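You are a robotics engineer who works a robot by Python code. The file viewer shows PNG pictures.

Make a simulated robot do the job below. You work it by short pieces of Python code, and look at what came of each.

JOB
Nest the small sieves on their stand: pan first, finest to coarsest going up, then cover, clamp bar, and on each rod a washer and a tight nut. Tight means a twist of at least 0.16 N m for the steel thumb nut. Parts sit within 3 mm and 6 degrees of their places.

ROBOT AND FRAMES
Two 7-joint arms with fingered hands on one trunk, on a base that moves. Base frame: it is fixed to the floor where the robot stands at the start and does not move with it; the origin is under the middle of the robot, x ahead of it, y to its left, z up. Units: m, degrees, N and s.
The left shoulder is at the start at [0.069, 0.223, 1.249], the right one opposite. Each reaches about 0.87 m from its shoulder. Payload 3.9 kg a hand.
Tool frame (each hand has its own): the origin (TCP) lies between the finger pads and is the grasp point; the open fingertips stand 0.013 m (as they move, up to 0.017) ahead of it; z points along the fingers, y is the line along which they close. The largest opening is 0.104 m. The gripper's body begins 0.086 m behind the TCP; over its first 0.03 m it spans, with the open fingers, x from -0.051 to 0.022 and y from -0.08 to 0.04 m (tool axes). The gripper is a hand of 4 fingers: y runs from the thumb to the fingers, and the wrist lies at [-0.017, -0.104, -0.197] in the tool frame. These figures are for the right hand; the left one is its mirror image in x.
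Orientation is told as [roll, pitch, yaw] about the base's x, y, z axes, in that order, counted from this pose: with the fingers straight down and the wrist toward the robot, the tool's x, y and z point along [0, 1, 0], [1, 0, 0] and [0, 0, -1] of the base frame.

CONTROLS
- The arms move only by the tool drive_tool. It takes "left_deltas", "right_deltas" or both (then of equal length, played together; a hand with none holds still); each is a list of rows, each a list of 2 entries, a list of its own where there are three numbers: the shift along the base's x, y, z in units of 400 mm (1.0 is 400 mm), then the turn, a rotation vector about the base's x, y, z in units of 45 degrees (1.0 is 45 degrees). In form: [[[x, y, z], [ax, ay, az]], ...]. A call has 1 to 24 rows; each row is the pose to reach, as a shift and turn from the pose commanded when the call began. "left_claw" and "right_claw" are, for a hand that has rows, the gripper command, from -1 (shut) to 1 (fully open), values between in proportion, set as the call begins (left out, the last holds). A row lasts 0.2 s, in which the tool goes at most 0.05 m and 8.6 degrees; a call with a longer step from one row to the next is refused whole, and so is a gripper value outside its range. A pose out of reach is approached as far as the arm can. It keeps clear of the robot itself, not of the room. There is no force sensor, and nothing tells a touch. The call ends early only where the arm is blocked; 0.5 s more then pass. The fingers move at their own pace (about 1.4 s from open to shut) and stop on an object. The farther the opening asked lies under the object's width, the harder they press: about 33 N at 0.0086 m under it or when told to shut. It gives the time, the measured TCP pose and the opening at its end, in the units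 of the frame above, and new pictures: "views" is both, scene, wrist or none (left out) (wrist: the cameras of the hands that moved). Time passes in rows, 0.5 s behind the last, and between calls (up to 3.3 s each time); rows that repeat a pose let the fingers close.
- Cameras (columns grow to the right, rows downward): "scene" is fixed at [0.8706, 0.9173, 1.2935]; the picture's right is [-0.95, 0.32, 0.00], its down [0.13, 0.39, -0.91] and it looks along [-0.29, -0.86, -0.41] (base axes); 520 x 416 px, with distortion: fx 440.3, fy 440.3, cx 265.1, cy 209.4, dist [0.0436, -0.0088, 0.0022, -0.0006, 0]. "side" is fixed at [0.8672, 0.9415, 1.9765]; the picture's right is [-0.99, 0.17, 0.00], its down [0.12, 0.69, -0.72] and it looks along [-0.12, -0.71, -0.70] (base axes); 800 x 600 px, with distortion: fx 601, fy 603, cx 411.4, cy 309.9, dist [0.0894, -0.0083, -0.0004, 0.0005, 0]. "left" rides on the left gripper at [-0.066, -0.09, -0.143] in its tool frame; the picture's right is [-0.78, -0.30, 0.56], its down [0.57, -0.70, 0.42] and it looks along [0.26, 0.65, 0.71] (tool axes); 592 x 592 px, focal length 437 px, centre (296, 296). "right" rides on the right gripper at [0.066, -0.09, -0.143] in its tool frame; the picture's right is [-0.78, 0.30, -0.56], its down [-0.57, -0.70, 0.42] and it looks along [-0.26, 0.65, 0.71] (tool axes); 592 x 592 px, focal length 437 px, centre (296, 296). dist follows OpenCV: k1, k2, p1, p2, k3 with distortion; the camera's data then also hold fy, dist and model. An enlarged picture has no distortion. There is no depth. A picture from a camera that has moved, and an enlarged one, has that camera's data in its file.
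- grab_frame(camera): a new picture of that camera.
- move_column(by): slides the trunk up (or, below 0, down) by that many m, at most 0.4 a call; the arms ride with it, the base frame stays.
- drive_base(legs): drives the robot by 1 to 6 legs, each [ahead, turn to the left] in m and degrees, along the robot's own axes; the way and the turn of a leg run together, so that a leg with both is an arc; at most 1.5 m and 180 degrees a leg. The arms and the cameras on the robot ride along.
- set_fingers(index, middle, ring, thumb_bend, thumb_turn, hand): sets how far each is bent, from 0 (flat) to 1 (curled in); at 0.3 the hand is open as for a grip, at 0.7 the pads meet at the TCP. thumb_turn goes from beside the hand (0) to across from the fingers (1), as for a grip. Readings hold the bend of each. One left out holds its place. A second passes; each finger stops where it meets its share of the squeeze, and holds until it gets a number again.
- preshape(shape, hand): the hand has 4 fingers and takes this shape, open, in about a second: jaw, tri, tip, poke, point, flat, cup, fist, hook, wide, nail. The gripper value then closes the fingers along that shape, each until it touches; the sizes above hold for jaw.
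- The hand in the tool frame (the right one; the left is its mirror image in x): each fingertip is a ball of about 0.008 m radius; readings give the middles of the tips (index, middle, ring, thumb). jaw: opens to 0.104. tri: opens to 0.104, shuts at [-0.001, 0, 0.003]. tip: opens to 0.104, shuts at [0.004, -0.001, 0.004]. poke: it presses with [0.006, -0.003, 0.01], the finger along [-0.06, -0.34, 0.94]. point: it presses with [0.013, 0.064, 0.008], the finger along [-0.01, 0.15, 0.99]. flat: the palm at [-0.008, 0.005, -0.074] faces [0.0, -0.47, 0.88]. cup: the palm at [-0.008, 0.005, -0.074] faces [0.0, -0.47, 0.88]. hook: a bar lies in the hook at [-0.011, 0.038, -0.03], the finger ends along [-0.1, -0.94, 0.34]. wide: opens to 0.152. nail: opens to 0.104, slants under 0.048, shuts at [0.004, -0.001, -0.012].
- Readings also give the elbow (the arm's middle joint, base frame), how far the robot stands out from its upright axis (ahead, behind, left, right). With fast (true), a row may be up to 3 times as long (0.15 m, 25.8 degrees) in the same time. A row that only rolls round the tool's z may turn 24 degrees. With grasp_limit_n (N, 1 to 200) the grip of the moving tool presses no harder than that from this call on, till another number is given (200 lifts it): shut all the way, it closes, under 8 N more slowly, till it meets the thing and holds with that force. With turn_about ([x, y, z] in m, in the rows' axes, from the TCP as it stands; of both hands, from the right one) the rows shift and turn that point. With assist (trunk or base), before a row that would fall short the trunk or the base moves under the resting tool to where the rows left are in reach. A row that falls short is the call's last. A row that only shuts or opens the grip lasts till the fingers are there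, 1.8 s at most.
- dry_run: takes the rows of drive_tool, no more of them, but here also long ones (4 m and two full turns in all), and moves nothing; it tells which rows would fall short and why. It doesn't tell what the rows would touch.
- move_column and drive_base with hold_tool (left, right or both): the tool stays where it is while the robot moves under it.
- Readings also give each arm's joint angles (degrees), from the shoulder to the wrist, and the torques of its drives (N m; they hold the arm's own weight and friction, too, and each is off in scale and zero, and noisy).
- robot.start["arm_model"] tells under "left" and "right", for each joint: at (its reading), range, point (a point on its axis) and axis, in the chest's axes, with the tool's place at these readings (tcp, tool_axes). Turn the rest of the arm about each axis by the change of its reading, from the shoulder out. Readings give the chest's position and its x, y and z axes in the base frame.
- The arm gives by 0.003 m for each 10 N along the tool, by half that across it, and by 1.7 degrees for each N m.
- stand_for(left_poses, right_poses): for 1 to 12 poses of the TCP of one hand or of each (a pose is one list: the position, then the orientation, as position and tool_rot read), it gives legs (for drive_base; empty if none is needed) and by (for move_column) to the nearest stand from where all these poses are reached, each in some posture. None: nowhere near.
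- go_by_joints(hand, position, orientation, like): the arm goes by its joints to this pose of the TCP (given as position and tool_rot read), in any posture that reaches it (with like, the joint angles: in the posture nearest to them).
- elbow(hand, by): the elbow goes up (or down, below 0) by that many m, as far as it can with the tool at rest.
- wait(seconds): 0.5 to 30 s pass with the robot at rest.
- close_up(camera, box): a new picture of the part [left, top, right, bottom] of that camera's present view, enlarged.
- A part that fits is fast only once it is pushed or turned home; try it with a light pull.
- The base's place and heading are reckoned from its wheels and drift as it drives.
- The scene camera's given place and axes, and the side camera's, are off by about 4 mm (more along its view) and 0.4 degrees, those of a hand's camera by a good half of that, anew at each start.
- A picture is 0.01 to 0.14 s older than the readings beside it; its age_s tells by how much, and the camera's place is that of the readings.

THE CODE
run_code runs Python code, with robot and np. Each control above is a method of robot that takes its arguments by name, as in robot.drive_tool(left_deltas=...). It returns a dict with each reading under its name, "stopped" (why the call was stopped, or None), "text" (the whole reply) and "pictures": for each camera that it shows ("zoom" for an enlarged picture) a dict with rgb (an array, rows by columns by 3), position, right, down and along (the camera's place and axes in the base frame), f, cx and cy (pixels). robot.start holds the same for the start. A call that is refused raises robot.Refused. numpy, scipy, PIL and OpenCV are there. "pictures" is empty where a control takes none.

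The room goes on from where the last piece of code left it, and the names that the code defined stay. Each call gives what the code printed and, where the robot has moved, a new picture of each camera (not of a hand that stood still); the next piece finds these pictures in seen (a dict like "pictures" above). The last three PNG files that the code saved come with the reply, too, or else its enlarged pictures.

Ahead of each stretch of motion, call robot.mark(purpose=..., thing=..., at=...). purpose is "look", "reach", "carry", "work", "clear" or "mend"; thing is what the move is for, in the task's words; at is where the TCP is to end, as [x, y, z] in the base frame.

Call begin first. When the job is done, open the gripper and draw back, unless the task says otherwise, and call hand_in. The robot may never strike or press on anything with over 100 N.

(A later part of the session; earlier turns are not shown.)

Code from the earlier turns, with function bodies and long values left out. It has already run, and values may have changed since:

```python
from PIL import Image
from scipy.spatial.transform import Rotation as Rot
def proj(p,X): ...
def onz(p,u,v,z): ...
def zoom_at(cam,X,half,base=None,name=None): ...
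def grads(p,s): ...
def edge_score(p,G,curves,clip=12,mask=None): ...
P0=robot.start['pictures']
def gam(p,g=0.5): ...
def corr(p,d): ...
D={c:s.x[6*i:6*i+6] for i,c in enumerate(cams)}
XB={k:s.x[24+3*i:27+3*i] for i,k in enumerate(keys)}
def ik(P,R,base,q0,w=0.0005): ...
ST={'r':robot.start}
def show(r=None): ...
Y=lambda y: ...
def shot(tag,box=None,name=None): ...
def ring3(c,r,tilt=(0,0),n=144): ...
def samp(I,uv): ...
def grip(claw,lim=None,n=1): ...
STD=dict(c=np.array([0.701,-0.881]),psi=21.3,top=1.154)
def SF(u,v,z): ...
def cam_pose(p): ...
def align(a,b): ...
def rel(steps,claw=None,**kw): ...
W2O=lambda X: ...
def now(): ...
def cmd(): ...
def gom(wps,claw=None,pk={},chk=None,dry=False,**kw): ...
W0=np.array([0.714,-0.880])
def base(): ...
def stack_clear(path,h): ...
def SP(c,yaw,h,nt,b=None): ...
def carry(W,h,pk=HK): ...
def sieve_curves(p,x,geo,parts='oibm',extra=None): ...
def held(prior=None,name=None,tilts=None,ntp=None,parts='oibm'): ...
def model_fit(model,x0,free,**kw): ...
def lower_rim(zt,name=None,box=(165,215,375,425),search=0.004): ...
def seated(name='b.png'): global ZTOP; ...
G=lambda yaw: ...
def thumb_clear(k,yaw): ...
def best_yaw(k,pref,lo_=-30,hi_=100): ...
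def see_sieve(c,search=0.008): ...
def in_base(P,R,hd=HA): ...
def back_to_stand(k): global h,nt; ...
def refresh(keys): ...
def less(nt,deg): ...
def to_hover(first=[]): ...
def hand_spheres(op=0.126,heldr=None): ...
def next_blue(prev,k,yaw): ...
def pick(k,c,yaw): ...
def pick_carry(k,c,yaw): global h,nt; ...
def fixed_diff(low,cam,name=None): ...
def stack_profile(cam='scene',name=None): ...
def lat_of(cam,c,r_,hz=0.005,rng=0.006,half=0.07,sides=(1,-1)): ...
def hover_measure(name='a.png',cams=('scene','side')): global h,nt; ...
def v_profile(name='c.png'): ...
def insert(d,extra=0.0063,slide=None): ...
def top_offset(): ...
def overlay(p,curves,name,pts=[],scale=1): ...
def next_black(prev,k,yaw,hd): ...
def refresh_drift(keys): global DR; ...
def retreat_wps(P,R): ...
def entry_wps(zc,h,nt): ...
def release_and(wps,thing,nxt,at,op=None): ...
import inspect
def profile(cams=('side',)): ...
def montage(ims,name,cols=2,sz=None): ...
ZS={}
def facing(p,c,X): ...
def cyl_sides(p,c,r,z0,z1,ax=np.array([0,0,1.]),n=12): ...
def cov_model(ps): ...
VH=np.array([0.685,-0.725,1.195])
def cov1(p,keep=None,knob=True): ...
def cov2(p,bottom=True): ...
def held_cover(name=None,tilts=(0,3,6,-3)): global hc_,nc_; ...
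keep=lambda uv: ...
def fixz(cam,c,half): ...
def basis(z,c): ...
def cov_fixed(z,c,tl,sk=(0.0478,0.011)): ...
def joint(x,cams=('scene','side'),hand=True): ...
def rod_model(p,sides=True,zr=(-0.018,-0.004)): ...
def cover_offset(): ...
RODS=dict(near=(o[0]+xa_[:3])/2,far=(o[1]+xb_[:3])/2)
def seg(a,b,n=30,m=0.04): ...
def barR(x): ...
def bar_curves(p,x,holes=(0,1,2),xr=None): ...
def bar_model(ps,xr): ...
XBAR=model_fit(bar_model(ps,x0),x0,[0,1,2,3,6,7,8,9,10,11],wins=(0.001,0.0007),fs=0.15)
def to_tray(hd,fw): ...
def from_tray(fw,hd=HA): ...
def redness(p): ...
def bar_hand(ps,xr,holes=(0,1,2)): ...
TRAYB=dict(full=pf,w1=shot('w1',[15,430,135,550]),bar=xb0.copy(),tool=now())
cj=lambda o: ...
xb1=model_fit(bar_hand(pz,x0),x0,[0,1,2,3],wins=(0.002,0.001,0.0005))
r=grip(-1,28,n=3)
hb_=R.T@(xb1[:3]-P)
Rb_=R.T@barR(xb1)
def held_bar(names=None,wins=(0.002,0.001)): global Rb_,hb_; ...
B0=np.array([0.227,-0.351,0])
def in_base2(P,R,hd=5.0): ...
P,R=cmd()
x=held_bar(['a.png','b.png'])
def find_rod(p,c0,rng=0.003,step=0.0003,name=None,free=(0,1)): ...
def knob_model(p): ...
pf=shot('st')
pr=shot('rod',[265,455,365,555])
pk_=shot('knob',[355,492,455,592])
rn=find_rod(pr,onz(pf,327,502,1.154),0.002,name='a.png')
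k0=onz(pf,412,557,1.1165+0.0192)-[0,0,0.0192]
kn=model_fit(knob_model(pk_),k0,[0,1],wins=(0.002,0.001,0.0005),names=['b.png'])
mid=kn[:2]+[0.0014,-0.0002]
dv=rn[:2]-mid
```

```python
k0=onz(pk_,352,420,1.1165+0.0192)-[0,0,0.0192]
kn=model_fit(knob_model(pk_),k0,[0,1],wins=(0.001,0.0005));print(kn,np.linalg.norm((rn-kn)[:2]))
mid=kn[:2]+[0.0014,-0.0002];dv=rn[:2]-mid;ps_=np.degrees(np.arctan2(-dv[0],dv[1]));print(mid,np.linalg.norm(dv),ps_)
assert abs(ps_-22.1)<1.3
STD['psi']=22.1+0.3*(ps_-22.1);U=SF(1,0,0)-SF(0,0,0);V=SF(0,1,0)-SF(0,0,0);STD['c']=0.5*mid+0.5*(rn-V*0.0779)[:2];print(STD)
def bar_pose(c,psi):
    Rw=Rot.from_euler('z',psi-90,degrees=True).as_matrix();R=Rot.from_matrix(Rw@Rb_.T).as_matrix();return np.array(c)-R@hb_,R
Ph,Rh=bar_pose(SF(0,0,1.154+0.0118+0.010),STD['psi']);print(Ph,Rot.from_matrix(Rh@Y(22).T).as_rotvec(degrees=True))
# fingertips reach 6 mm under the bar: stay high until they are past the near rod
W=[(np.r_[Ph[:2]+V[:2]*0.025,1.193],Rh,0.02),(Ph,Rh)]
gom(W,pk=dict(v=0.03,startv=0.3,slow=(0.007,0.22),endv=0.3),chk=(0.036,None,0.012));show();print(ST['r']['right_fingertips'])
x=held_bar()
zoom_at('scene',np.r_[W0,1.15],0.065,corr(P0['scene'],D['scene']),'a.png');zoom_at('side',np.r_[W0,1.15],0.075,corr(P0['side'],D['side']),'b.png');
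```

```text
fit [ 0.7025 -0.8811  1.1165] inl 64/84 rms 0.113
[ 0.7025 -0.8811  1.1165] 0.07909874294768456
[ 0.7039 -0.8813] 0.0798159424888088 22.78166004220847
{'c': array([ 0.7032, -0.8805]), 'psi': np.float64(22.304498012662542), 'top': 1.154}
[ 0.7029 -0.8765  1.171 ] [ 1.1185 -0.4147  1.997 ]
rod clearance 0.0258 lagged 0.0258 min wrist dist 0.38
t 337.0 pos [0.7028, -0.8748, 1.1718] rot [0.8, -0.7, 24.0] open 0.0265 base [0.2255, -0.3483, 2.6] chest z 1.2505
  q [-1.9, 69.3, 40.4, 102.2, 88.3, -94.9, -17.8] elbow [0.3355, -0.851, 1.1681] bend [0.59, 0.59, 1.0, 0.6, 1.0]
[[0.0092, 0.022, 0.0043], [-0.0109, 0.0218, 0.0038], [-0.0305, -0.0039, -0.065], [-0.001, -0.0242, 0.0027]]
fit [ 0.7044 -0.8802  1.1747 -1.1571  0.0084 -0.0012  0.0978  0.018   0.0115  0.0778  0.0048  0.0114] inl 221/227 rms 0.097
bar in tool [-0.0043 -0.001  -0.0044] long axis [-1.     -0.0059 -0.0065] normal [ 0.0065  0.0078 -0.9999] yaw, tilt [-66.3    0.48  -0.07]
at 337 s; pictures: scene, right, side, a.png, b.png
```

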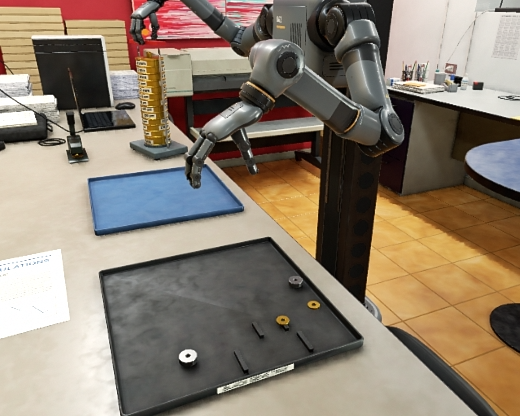

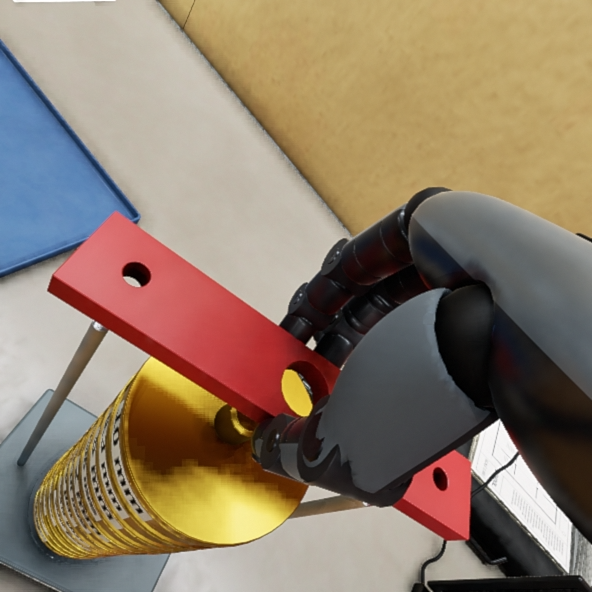

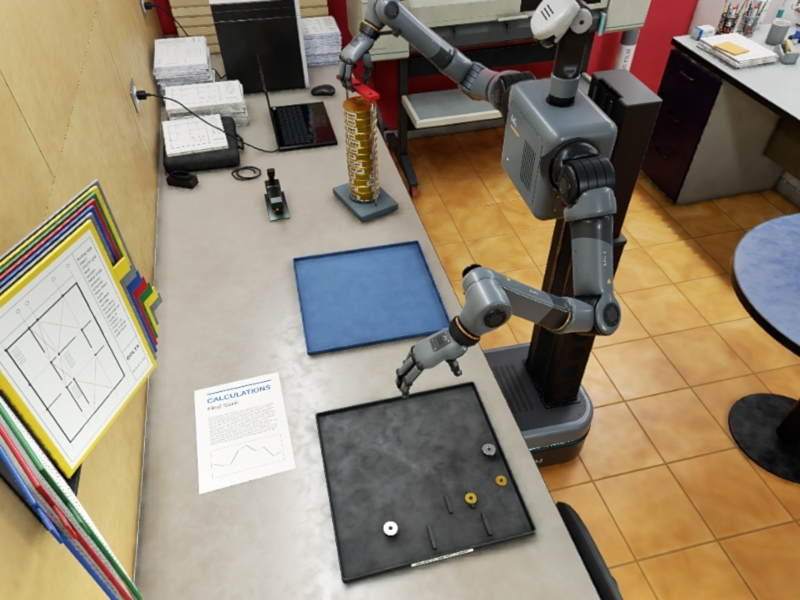

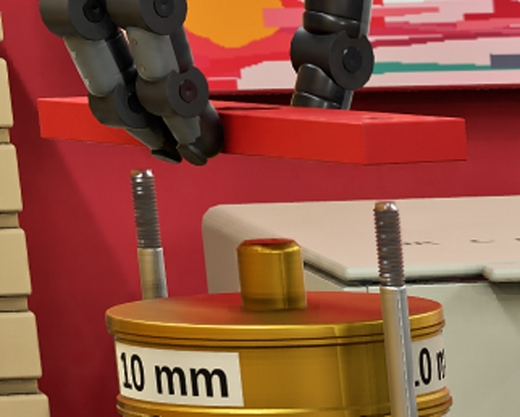

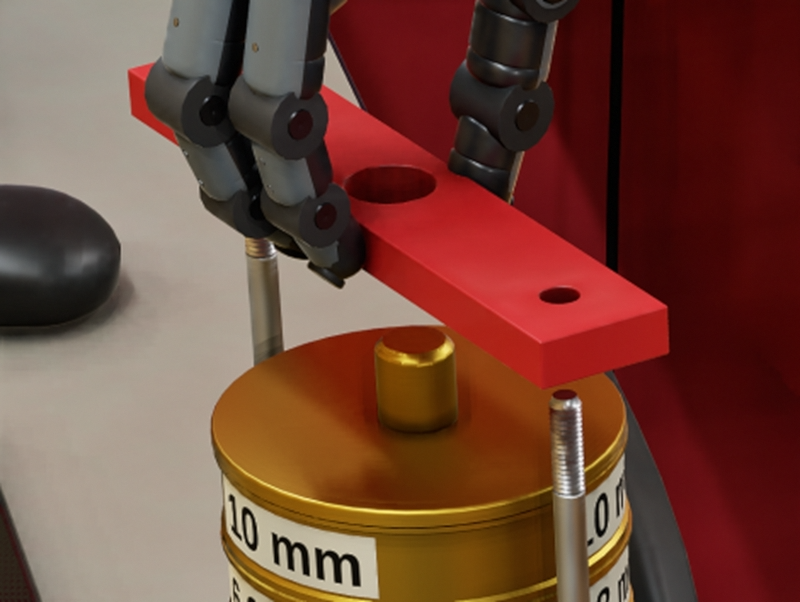

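```python
def bar_rods(xb,names=None,far_h=True):
    pz=held_bar.p;pn=shot('rn',[20,300,160,440]);pfar=shot('rf',[280,450,390,560])
    cen=np.r_[STD['c'],1.15];F={cam:fixz(cam,cen,0.06 if cam=='scene' else 0.07) for cam in('scene','side')};mb=bar_hand(pz,xb)
    def rods(x):
        v=np.array([-np.sin(x[9]),np.cos(x[9]),0]);return x[6:9]+v*0.0779,x[6:9]-v*0.0779
    def full(x):
        y=XBAR.copy();y[:6]=x[:6];return y
    def fixedM(x,i,cam,rodsonly=False):
        z=F[cam];e1,e2,v=basis(z,cen);Rz=Rot.from_euler('z',x[14]).as_matrix();T=lambda X:(X-cen)@Rz.T+cen+e1*x[10+2*i]+e2*x[11+2*i];M=[];n_,f_=rods(x)
        for k,c in enumerate((n_,f_)):
            cc=T(c)
            for X in cyl_sides(z,cc,0.004,-0.034 if k else -0.05,-0.026,n=14):M.append((z,X,None,False))
            if k==0 or cam=='scene':
                M.append((z,ring3(cc,0.003,n=24),None,True))
                for X in cyl_sides(z,cc,0.00385,-0.02,-0.004,n=14):M.append((z,X,None,False))
        if not rodsonly:
            for (X,cl,k),kk in zip(bar_curves(z,full(x),(1,2) if cam=='side' else (),xb),KF[cam]):
                if kk.sum()>2:M.append((z,T(X),(lambda uv,X,k=kk:k),cl))
        return M
    x=np.r_[xb[:6],STD['c'],1.154,np.radians(STD['psi']),0,0,0,0,0];KF={}
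    for i,cam in enumerate(F):
        z=F[cam];Gd=grads(z,1.5);e1,e2,v=basis(z,cen);cur=[m[1] for m in fixedM(x,i,cam,True)]
        s,a,b=max((edge_score(z,Gd,[X+e1*a+e2*b for X in cur],clip=8),a,b) for a in np.arange(-0.018,0.002,0.0007) for b in np.arange(-0.003,0.01,0.0007));x[10+2*i:12+2*i]=a,b
        rm=((z['rgb'][...,0]>2.2*z['rgb'][...,1].astype(float))&(z['rgb'][...,0]>60)).astype(float);ks=[]
        for X,cl,k in bar_curves(z,xb,(1,2) if cam=='side' else (),xb):
            uv=proj(z,X+e1*a+e2*b);ks.append(np.min([samp(rm,uv+o)+samp(rm,uv-o) for o in([0,8],[5,8],[-5,8])],0)>0.5)
        KF[cam]=ks
    def model(x):
        M=mb(full(x));n_,f_=rods(x)
        for X in cyl_sides(pn,n_,0.004,-0.075,-0.027,n=24):M.append((pn,X,None,False))
        if far_h:
            for X in cyl_sides(pfar,f_,0.004,-0.075,-0.04,n=24):M.append((pfar,X,None,False))
        for i,cam in enumerate(F):M+=fixedM(x,i,cam)
        return M
    x=model_fit(model,x,[6,7,8,9,10,11,12,13,14],wins=(0.002,0.0015,0.001),fs=0.15,quiet=True)
    x=model_fit(model,x,list(range(15)),wins=(0.001,0.0008,0.0006),fs=0.12,names=names)
    Rw=barR(full(x));n_,f_=rods(x);hn=x[:3]-Rw[:,0]*0.0779-Rw[:,2]*0.0118;hf=x[:3]+Rw[:,0]*0.0779-Rw[:,2]*0.0118
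    print('near rod - hole',(n_-hn)*1000,'far',(f_-hf)*1000,'dyaw',np.degrees(x[9]-np.pi/2-x[3]),'cam yaw',np.degrees(x[14]))
    bar_rods.F=F;return x,n_-hn,f_-hf
xj,dn,df=bar_rods(x,['t0.png','t1.png','t2.png','t3.png','b.png','c.png'])
montage([np.array(Image.open(n)) for n in('t2.png','t3.png')],'a.png')
```

```text
fit [ 0.7045 -0.8802  1.1746 -1.1571  0.0098 -0.0044  0.7022 -0.8792  1.1535  0.3754 -0.0049  0.0013 -0.0049  0.0036  0.0037] inl 732/816 rms 0.089
near rod - hole [ 0.4075  2.0993 -9.8229] far [-5.1062 -0.2011 -8.6955] dyaw -2.195594010116834 cam yaw 0.20924350376684514
at 337 s; pictures: b.png, c.png, a.png
```

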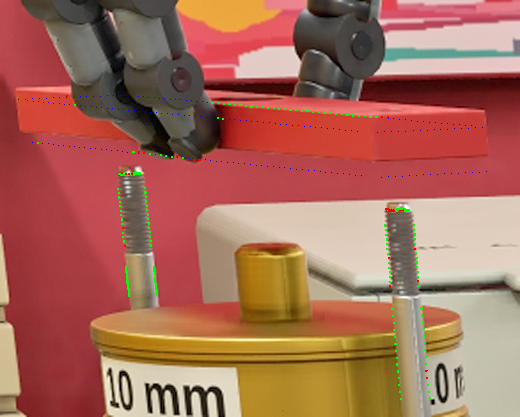

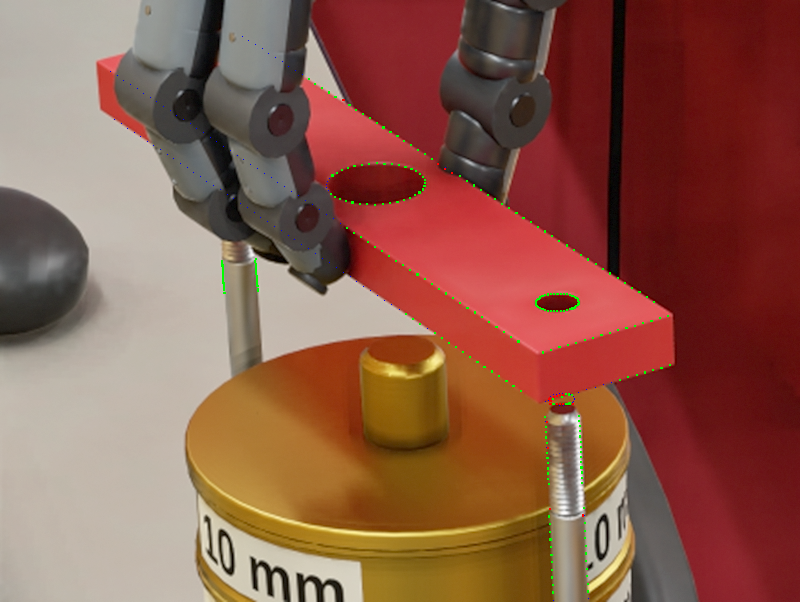

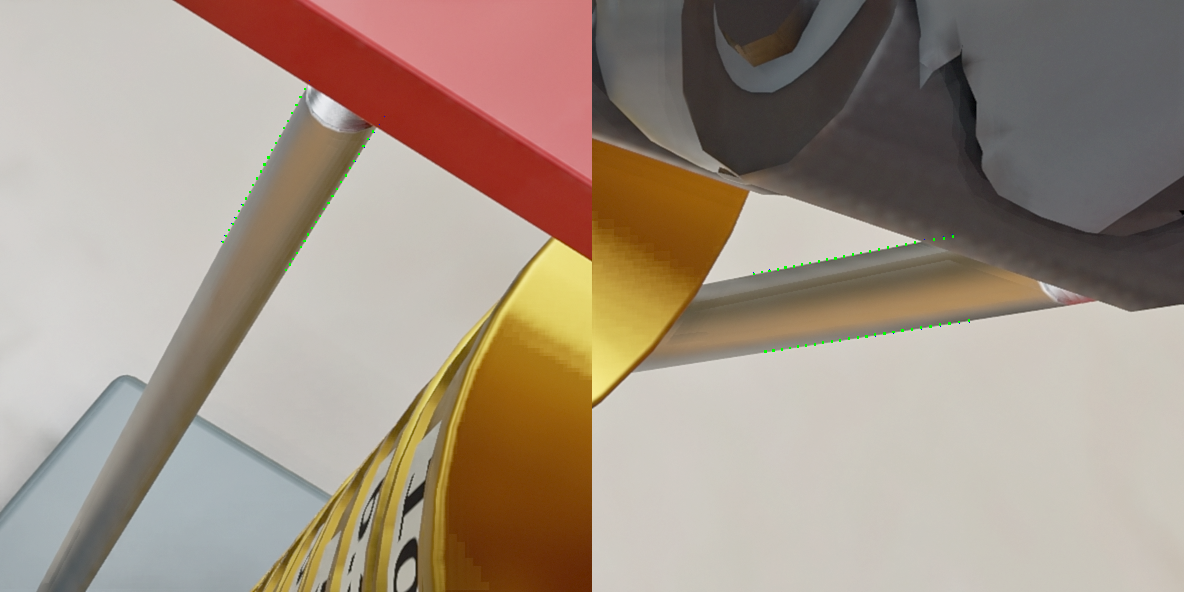

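```python
src=inspect.getsource(bar_rods)
src=src.replace("x[10+2*i:12+2*i]=a,b","b=BOFF[cam];x[10+2*i:12+2*i]=a,b").replace("STD['c'],1.154,","STD['c'],ZROD0,")
BOFF=dict(scene=0.0052,side=0.0036);ZROD0=1.1515
BRSRC=src;exec(src)
xj,dn,df=bar_rods(x,['t0.png','t1.png','t2.png','t3.png','b.png','c.png'])
montage([np.array(Image.open(n)) for n in('t2.png','t3.png')],'a.png')
```

```text
fit [ 0.7042 -0.8803  1.1749 -1.1558  0.0111  0.0003  0.702  -0.8793  1.152   0.3789 -0.0048  0.0047 -0.0048  0.0032  0.    ] inl 885/953 rms 0.098
near rod - hole [  0.4135   1.9198 -11.9498] far [ -4.7793  -0.2661 -10.3559] dyaw -2.0709050165992533 cam yaw 0.0006379437725952813
at 337 s; pictures: b.png, c.png, a.png
```

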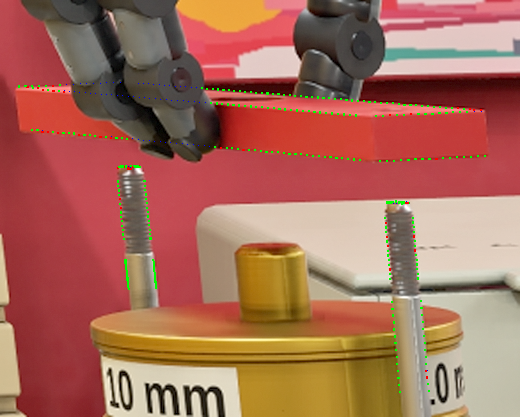

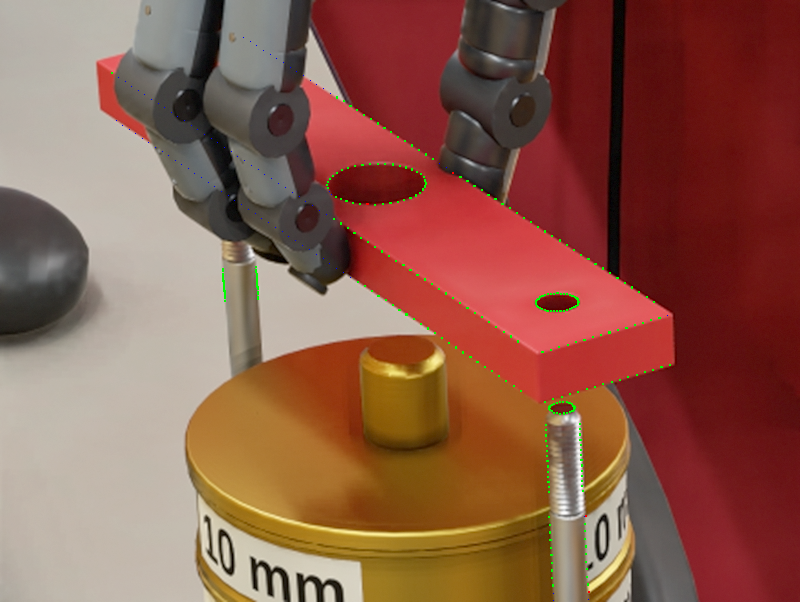

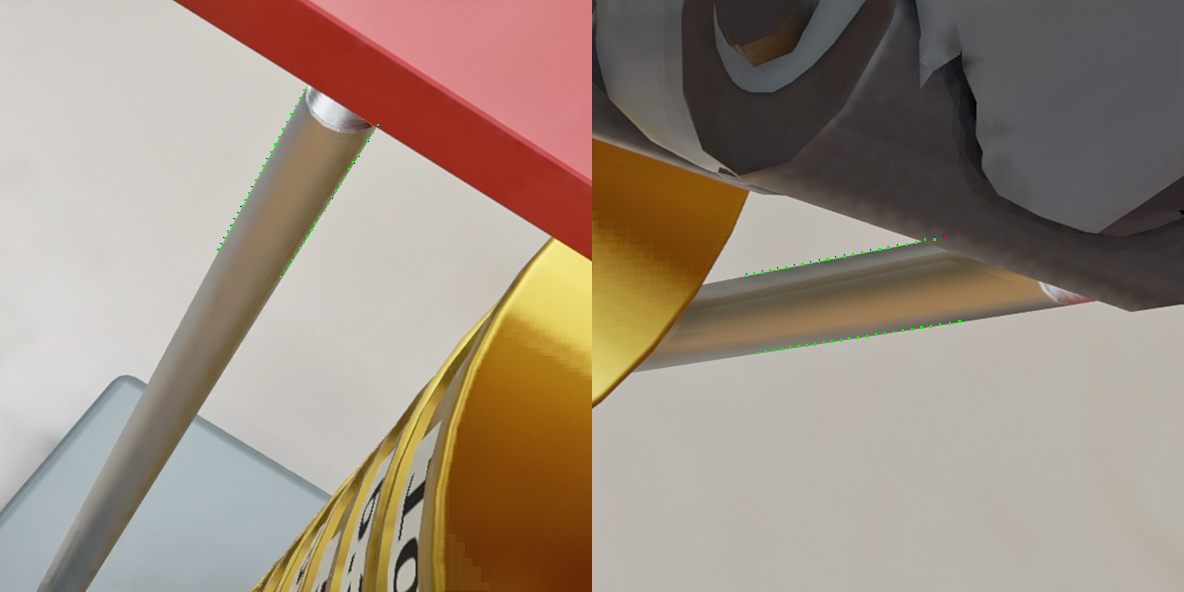

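```python
dm=(dn+df)/2
r=rel([(dm[0]*a,dm[1]*a,-0.008*b,-0.5*a,0,-2.07*a) for a,b in((0.35,0.15),(0.75,0.45),(1,0.8),(1,1))]);show();print(r['right_fingertips'])
x=held_bar();STD['c']=xj[6:8].copy();STD['psi']=np.degrees(xj[9])
exec(BRSRC.replace("pn,n_,0.004,-0.075,-0.027","pn,n_,0.004,-0.085,-0.035").replace("pfar,f_,0.004,-0.075,-0.04","pfar,f_,0.004,-0.075,-0.04"))
xj,dn,df=bar_rods(x,['t0.png','t1.png','t2.png','t3.png','b.png','c.png'])
montage([np.array(Image.open(n)) for n in('t2.png','t3.png')],'a.png')
```

```text
t 338.2 pos [0.6999, -0.8754, 1.1632] rot [0.5, -0.4, 22.2] open 0.0265 base [0.2255, -0.3483, 2.6] chest z 1.2505
  q [-3.5, 68.1, 40.8, 104.2, 86.5, -94.0, -16.2] elbow [0.33, -0.8476, 1.1631] bend [0.59, 0.59, 1.0, 0.6, 1.0]
[[0.0092, 0.022, 0.0043], [-0.0109, 0.0218, 0.0038], [-0.0305, -0.0039, -0.065], [-0.001, -0.0242, 0.0027]]
fit [ 0.7019 -0.8809  1.1688 -1.1903  0.0024  0.0024  0.0978  0.018   0.0115  0.0778  0.0048  0.0114] inl 221/236 rms 0.087
bar in tool [-0.0042 -0.001  -0.0045] long axis [-1.     -0.0051 -0.0054] normal [ 0.0053  0.0073 -1.    ] yaw, tilt [-68.2    0.14   0.14]
fit [ 0.702  -0.8809  1.1686 -1.191   0.0029 -0.0017  0.7021 -0.881   1.1507  0.3828 -0.0051  0.0058 -0.005   0.0042 -0.0036] inl 562/671 rms 0.105
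near rod - hole [-0.147  -0.2117 -6.2961] far [ 0.283  -0.0397 -5.9759] dyaw 0.17044878152593965 cam yaw -0.20409128843791713
at 338 s; pictures: scene, right, side, b.png, c.png, a.png
```

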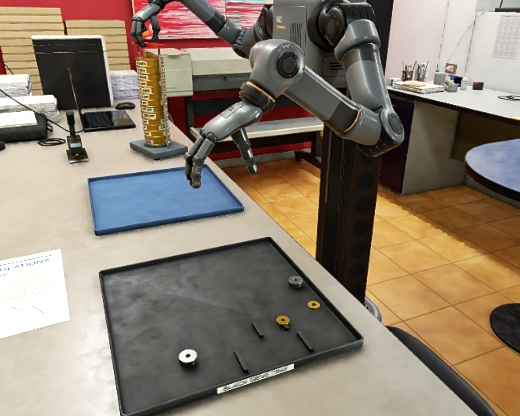

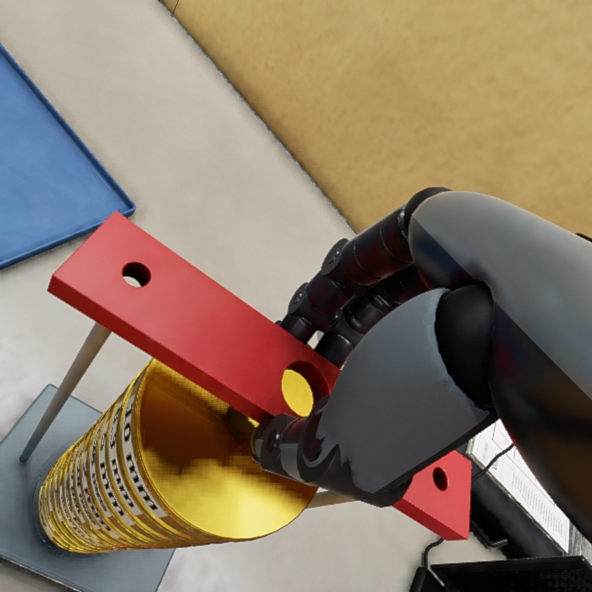

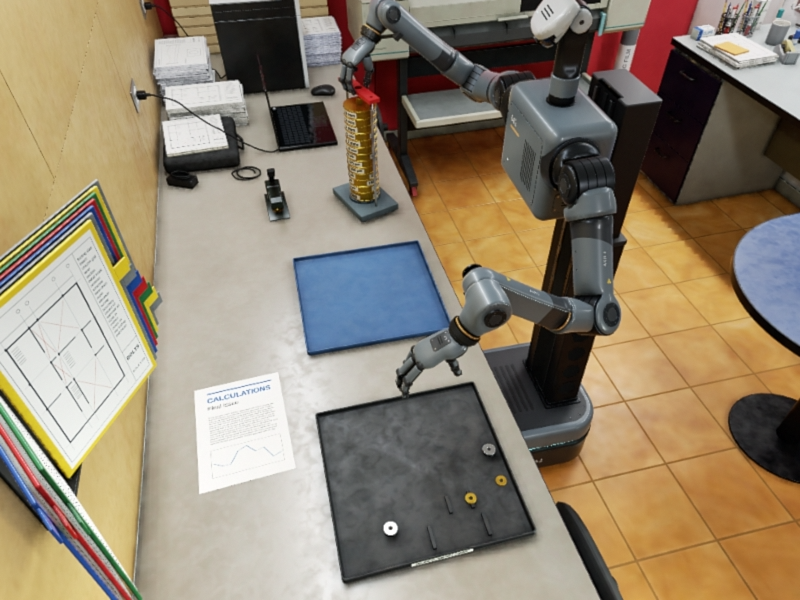

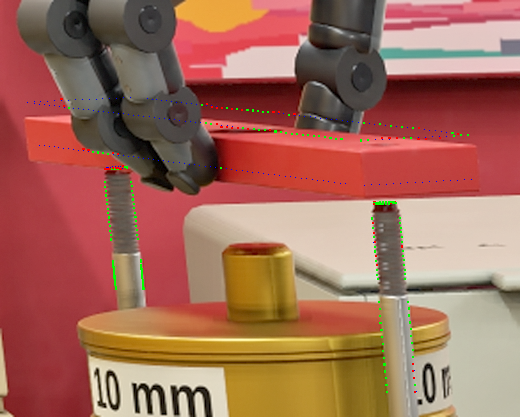

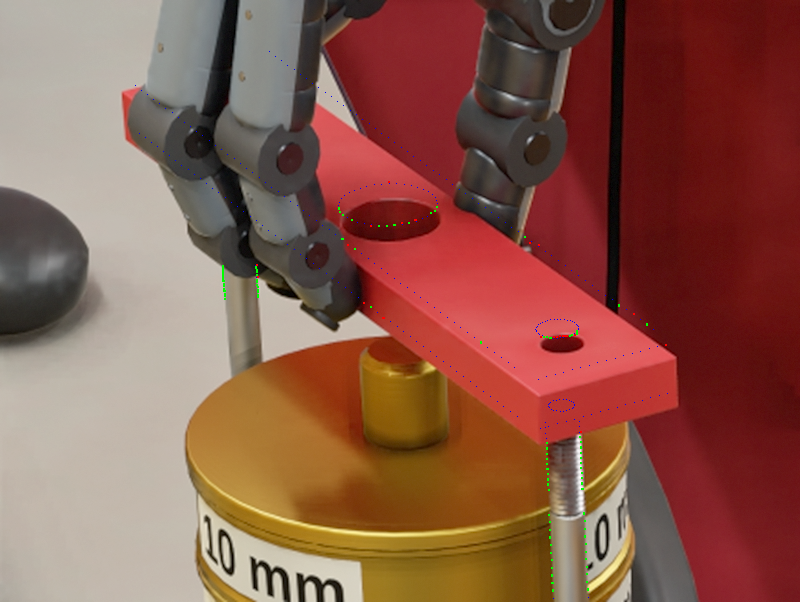

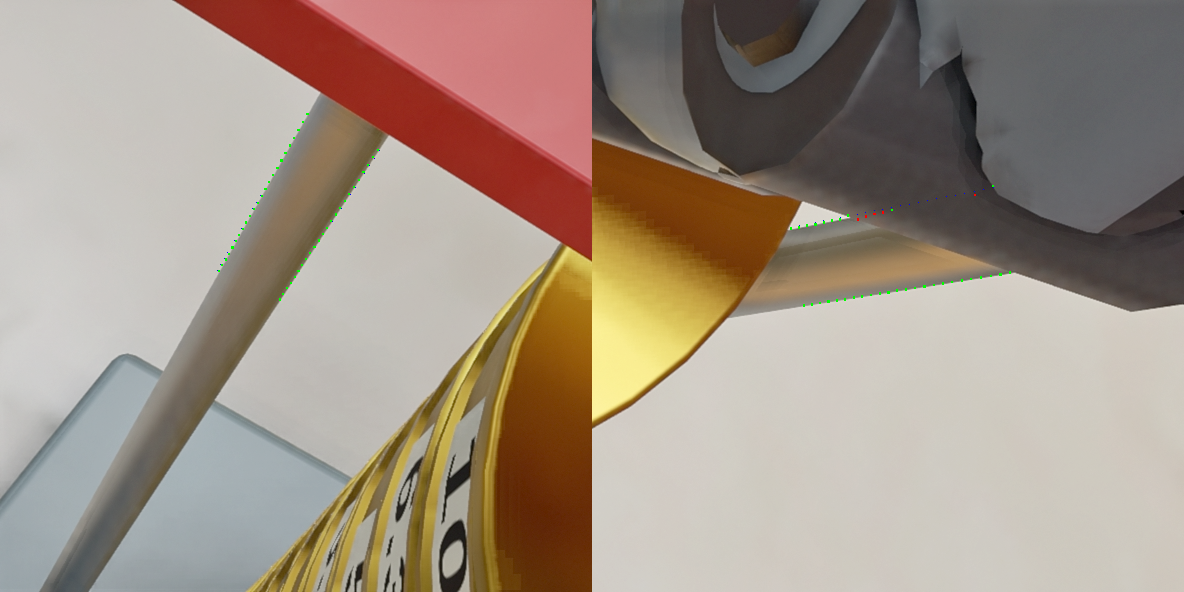

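```python
BOFF=dict(scene=0.0080,side=0.0070);ZROD0=1.1542
for sgn in (1,-1):
    BOFF=dict(scene=0.0050+sgn*0.003,side=0.0035+sgn*0.0033);ZROD0=1.1542
    xj_,dn_,df_=bar_rods(x,['t0.png','t1.png','t2.png','t3.png','b%d.png'%(sgn+1),'c%d.png'%(sgn+1)])
    if sgn==1 or model_fit.inl>best_:best_=model_fit.inl;xj,dn,df,bs=xj_,dn_,df_,sgn
for a in 'bc':Image.open('%s%d.png'%(a,bs+1)).save(a+'.png')
montage([np.array(Image.open(n)) for n in('t2.png','t3.png')],'a.png')
```

```text
fit [ 0.7019 -0.8809  1.1688 -1.1904  0.0044 -0.0014  0.703  -0.8804  1.1539  0.3678 -0.0059  0.0067 -0.0058  0.0059  0.0118] inl 535/620 rms 0.102
near rod - hole [ 2.0159  0.7952 -3.3888] far [ 0.1839  0.0749 -2.8316] dyaw -0.723623865314804 cam yaw 0.6783235996474428
fit [ 0.7017 -0.881   1.169  -1.1885  0.0049  0.0053  0.7023 -0.8809  1.1547  0.3793 -0.0053  0.0018 -0.0052  0.0001 -0.0001] inl 822/913 rms 0.096
near rod - hole [ 0.8306  0.1559 -3.0969] far [ 0.4067 -0.0173 -2.0859] dyaw -0.16896515229130013 cam yaw -0.007147525829001037
at 338 s; pictures: b.png, c.png, a.png
```

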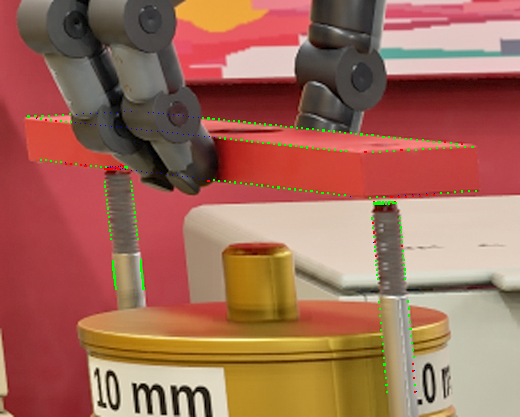

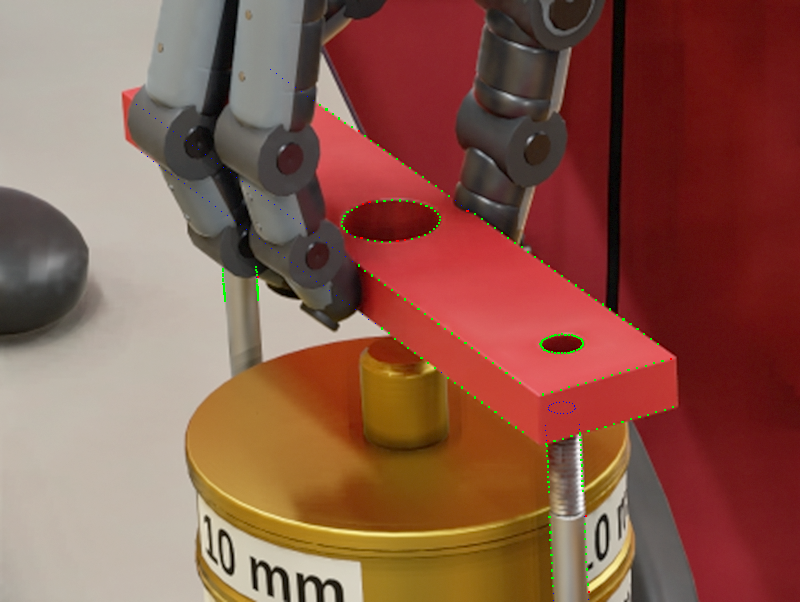

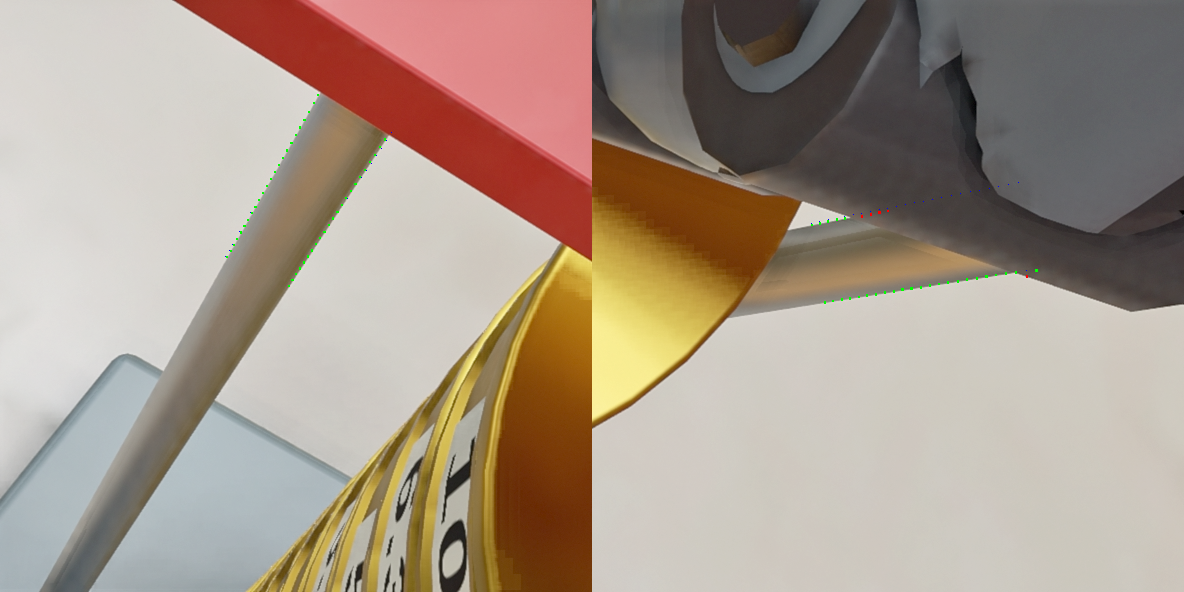

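```python
hb0=hb_.copy()
r=rel([(0.0002*min(1,2*b),0,-0.012*b) for b in(0.15,0.35,0.55,0.78,1)]);show();print(r['right_fingertips'],r['right_joint torques'])
x=held_bar();print('slip',hb_-hb0)
zoom_at('scene',np.r_[W0,1.145],0.055,corr(P0['scene'],D['scene']),'a.png');zoom_at('side',np.r_[W0,1.15],0.07,corr(P0['side'],D['side']),'b.png');
```

```text
t 339.7 pos [0.7009, -0.876, 1.1518] rot [0.5, -0.4, 22.2] open 0.0265 base [0.2255, -0.3483, 2.6] chest z 1.2505
  q [-4.2, 66.9, 40.3, 104.5, 85.7, -93.1, -16.9] elbow [0.3248, -0.8459, 1.1539] bend [0.59, 0.59, 1.0, 0.6, 1.0]
[[0.0092, 0.022, 0.0043], [-0.0109, 0.0218, 0.0038], [-0.0305, -0.0039, -0.065], [-0.0001, -0.0242, 0.0029]] [6.94, 15.84, 9.09, 3.48, -0.54, 0.71, 0.0]
fit [ 0.701  -0.8799  1.1563 -1.1965 -0.0001  0.0044  0.0978  0.018   0.0115  0.0778  0.0048  0.0114] inl 230/237 rms 0.085
bar in tool [-0.004  -0.0012 -0.0047] long axis [-0.9999 -0.0141 -0.0075] normal [ 0.0074  0.0108 -0.9999] yaw, tilt [-68.55  -0.     0.25]
slip [ 0.0003 -0.0002 -0.0002]
at 340 s; pictures: scene, right, side, a.png, b.png
```

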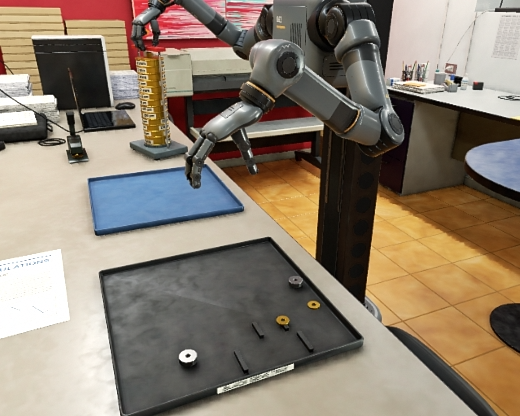

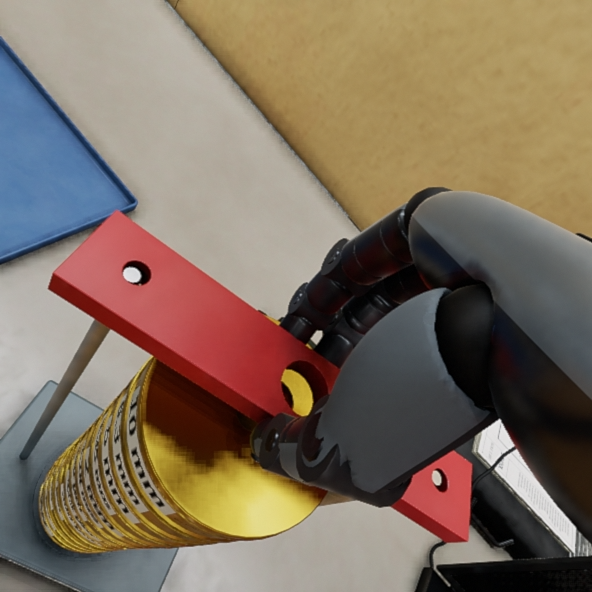

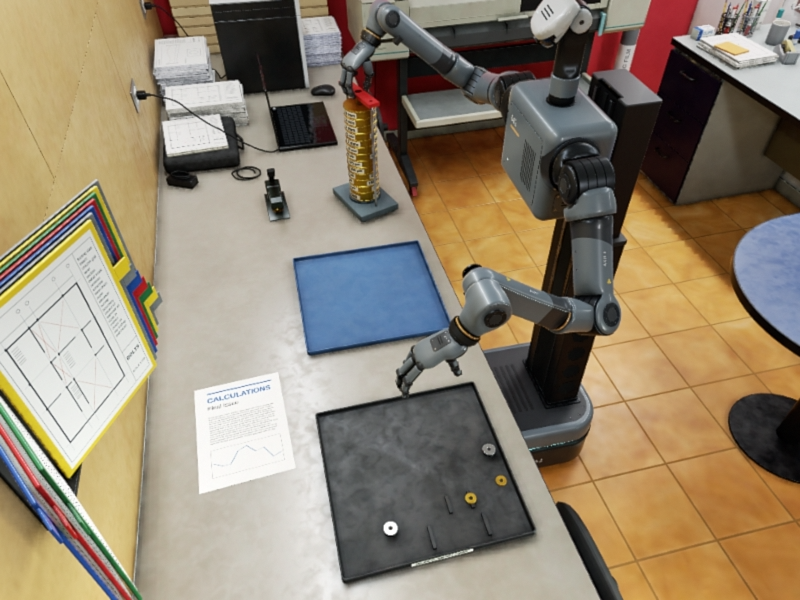

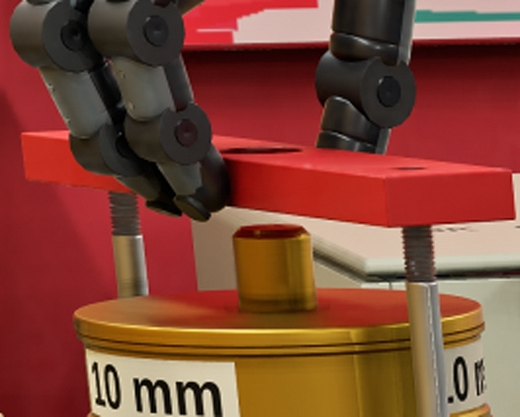

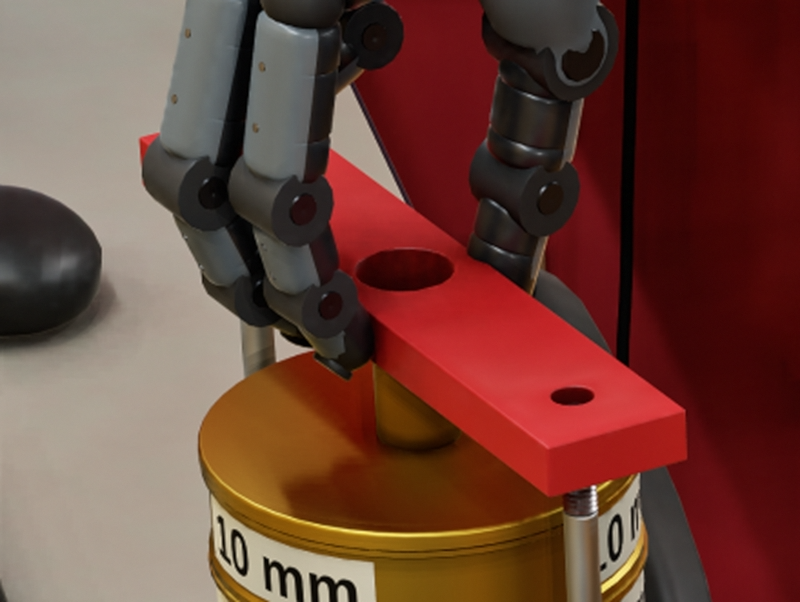

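```python
r=rel([(0,0,-0.0245*b) for b in(0.1,0.26,0.44,0.62,0.79,0.92,1)]);show();print(r['right_fingertips'],r['right_joint torques'])
x=held_bar();print('slip',hb_-hb0)
zoom_at('scene',np.r_[W0,1.13],0.055,corr(P0['scene'],D['scene']),'a.png');zoom_at('side',np.r_[W0,1.13],0.07,corr(P0['side'],D['side']),'b.png');
```

```text
t 341.4 pos [0.7002, -0.874, 1.1278] rot [0.4, -0.4, 22.2] open 0.0265 base [0.2255, -0.3483, 2.6] chest z 1.2505
  q [-5.9, 64.5, 39.4, 105.7, 83.9, -91.2, -18.1] elbow [0.3213, -0.8391, 1.1417] bend [0.59, 0.59, 1.0, 0.6, 1.0]
[[0.0092, 0.022, 0.0043], [-0.0109, 0.0218, 0.0038], [-0.0305, -0.0039, -0.065], [-0.0001, -0.0242, 0.0029]] [6.76, 15.46, 7.73, 2.85, -0.38, 0.53, -0.01]
fit [ 0.702  -0.8801  1.1319 -1.2019 -0.0127 -0.0041  0.0978  0.018   0.0115  0.0778  0.0048  0.0114] inl 198/216 rms 0.099
bar in tool [-0.004  -0.0011 -0.0046] long axis [-0.9996 -0.0188 -0.0207] normal [ 0.0206  0.006  -0.9998] yaw, tilt [-68.86  -0.73  -0.23]
slip [ 0.0002 -0.0001 -0.    ]
at 341 s; pictures: scene, right, side, a.png, b.png
```

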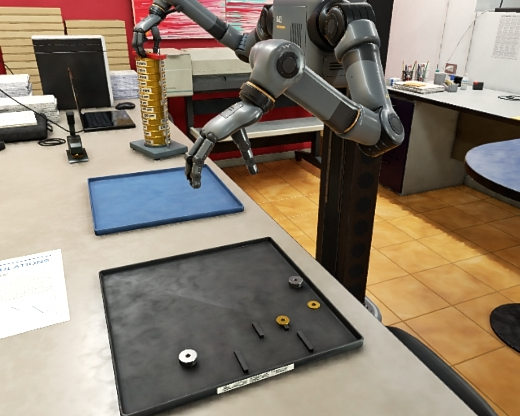

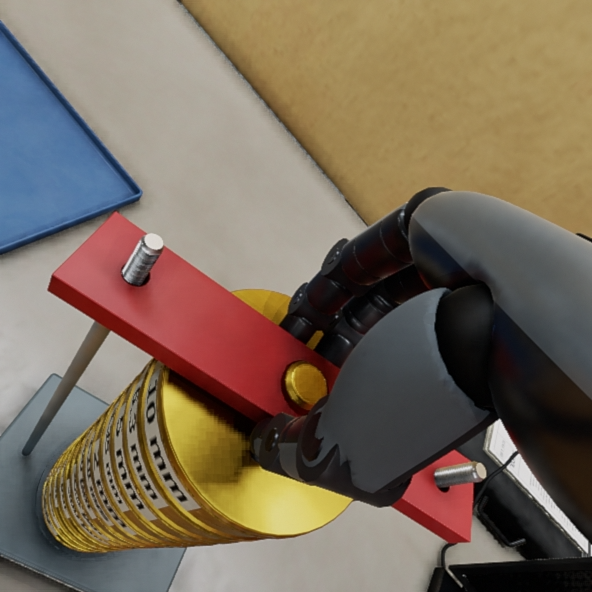

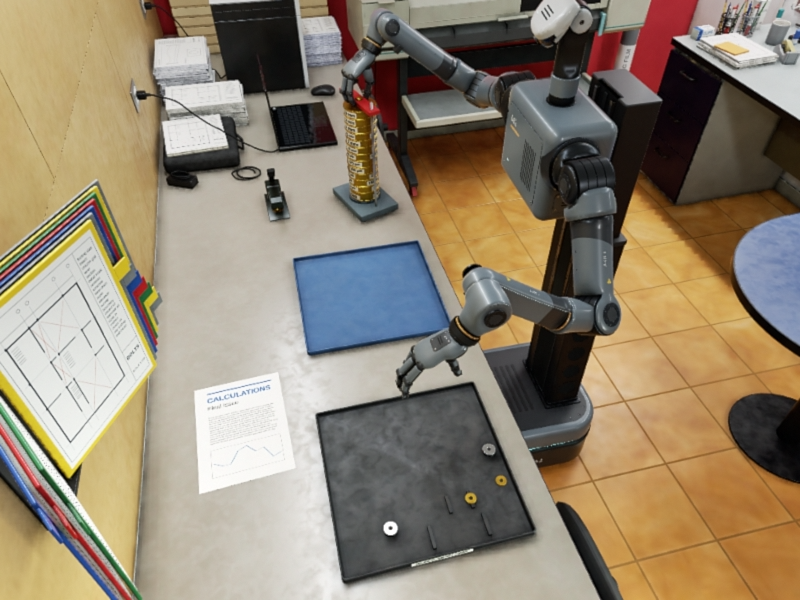

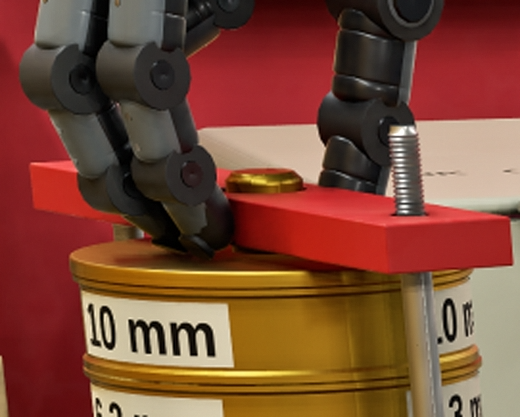

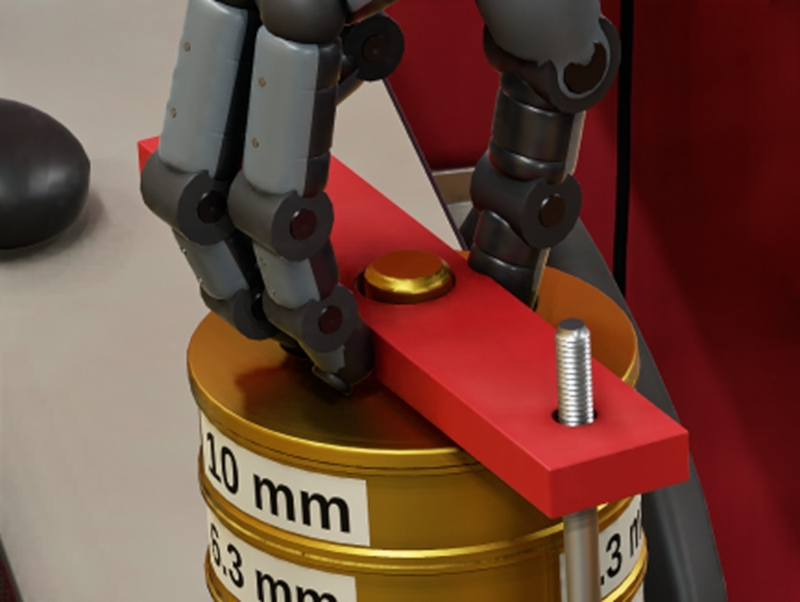

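```python
g=W2O(XB['w1'])+[0.001,-0.008,0.0]
robot.mark(purpose='clear',thing='clamp bar',at=list(map(float,VH)))
r=grip(cj(0.046));show()
pz=[shot('bar',[35,195,335,495]),shot('bar',[375,435,495,555])];x0=x.copy();x0[2]-=0.0035;x0[4:6]=0
xbs=model_fit(bar_hand(pz,x0),x0,[0,1,2,3,4,5],wins=(0.002,0.001,0.0005));print(np.degrees(xbs[3:6]))
RA=shot('rodnear',[100,210,200,310]);RB=shot('rodfar',[410,420,510,520])
rn=find_rod(RA,SF(0,0.0779,1.154),0.004,0.0004);rf=find_rod(RB,SF(0,-0.0779,1.154),0.004,0.0004);print(rn,rf,np.linalg.norm(rn-rf),(rn+rf)/2)
zoom_at('scene',np.r_[W0,1.13],0.055,corr(P0['scene'],D['scene']),'a.png')
def wash_model(ps,keepf=None):
    def m(x):
        # x: centre of top(3), tilt(2), R, r, thickness
        M=[];ax=Rot.from_rotvec([x[3],x[4],0]).apply([0,0,1])
        for p in ps:
            kf=(lambda X:np.ones(len(X),bool)) if keepf is None else (lambda X,p=p:keepf(p,X))
            X=ring3(x[:3],x[5],x[3:5],n=72);f=facing(p,x[:3],X);k=kf(ring3(x[:3],x[5]-0.0012,x[3:5],n=72));M.append((p,X,lambda uv,X,k=k:k,True))
            M.append((p,X-ax*x[7],lambda uv,X,k=k&(f>0.35):k,True))
            X=ring3(x[:3],x[6],x[3:5],n=40);M.append((p,X,lambda uv,X,k=kf(ring3(x[:3],x[6]+0.0012,x[3:5],n=40)):k,True))
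        return M
    return m
for k in('w1','w2'):
    ps=[gam(ZS[k,c],0.6) for c in('scene','side')]
    xw=model_fit(wash_model(ps),np.r_[XB[k],0,0,0.0125,0.0047,0.003],[0,1,2,5,6,7],wins=(0.002,0.001,0.0006),names=['t0.png','t1.png'])
pw=TRAYB['w1'];xw=model_fit(wash_model([gam(pw,0.6)]),np.r_[onz(TRAYB['full'],73,492,0.768),0,0,0.0125,0.0047,0.003],[0,1,5,6,7],wins=(0.001,0.0006,0.0004),names=['b.png']);print(g)
for hd,fw in((75,0.08),(75,0.12),(68,0.1)):
    b=[0.23+fw*np.cos(np.radians(hd)),-0.35+fw*np.sin(np.radians(hd)),hd,1.25]
    q,e,el=ik(g,Y(10),b,np.array([22,33,-49,101,11,-64,90.]));print(hd,fw,q.round(),round(e,4),el.round(3))
```

```text
t 343.0 pos [0.701, -0.8742, 1.1279] rot [0.5, -0.3, 22.2] open 0.0499 base [0.2255, -0.3483, 2.6] chest z 1.2505
  q [-5.9, 64.5, 39.3, 105.6, 83.9, -91.2, -18.1] elbow [0.3213, -0.8391, 1.1417] bend [0.52, 0.49, 0.96, 0.5, 1.0]
fit [ 0.7024 -0.8795  1.1284 -1.1994 -0.012   0.0022  0.0978  0.018   0.0115  0.0778  0.0048  0.0114] inl 178/209 rms 0.097
[-68.7227  -0.6879   0.1237]
fit [ 0.6725 -0.8078  1.154   0.003   0.0039] inl 72/72 rms 0.056
fit [ 0.7308 -0.9522  1.154   0.003   0.0039] inl 72/72 rms 0.028
[ 0.6725 -0.8078  1.154 ] [ 0.7308 -0.9522  1.154 ] 0.15567249233328184 [ 0.7016 -0.88    1.154 ]
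fit [0.6234 0.3062 0.7686 0.     0.     0.012  0.0044 0.0028] inl 275/279 rms 0.079
fit [0.5445 0.2725 0.7606 0.     0.     0.012  0.0044 0.0027] inl 270/279 rms 0.104
fit [0.6343 0.2997 0.768  0.     0.     0.0119 0.0044 0.0115] inl 125/132 rms 0.049
[0.6371 0.3004 0.7691]
75 0.08 [ 40.  20. -52.  56.  10. -82. 109.] 0.0 [ 0.588 -0.068  1.052]
75 0.12 [ 33.  24. -50.  69.   6. -88. 110.] 0.0 [ 0.617 -0.066  1.033]
68 0.1 [ 45.  11. -56.  50.   9. -82. 109.] 0.0 [ 0.586 -0.067  1.056]
at 343 s; pictures: scene, right, side, t0.png, t1.png, b.png
```

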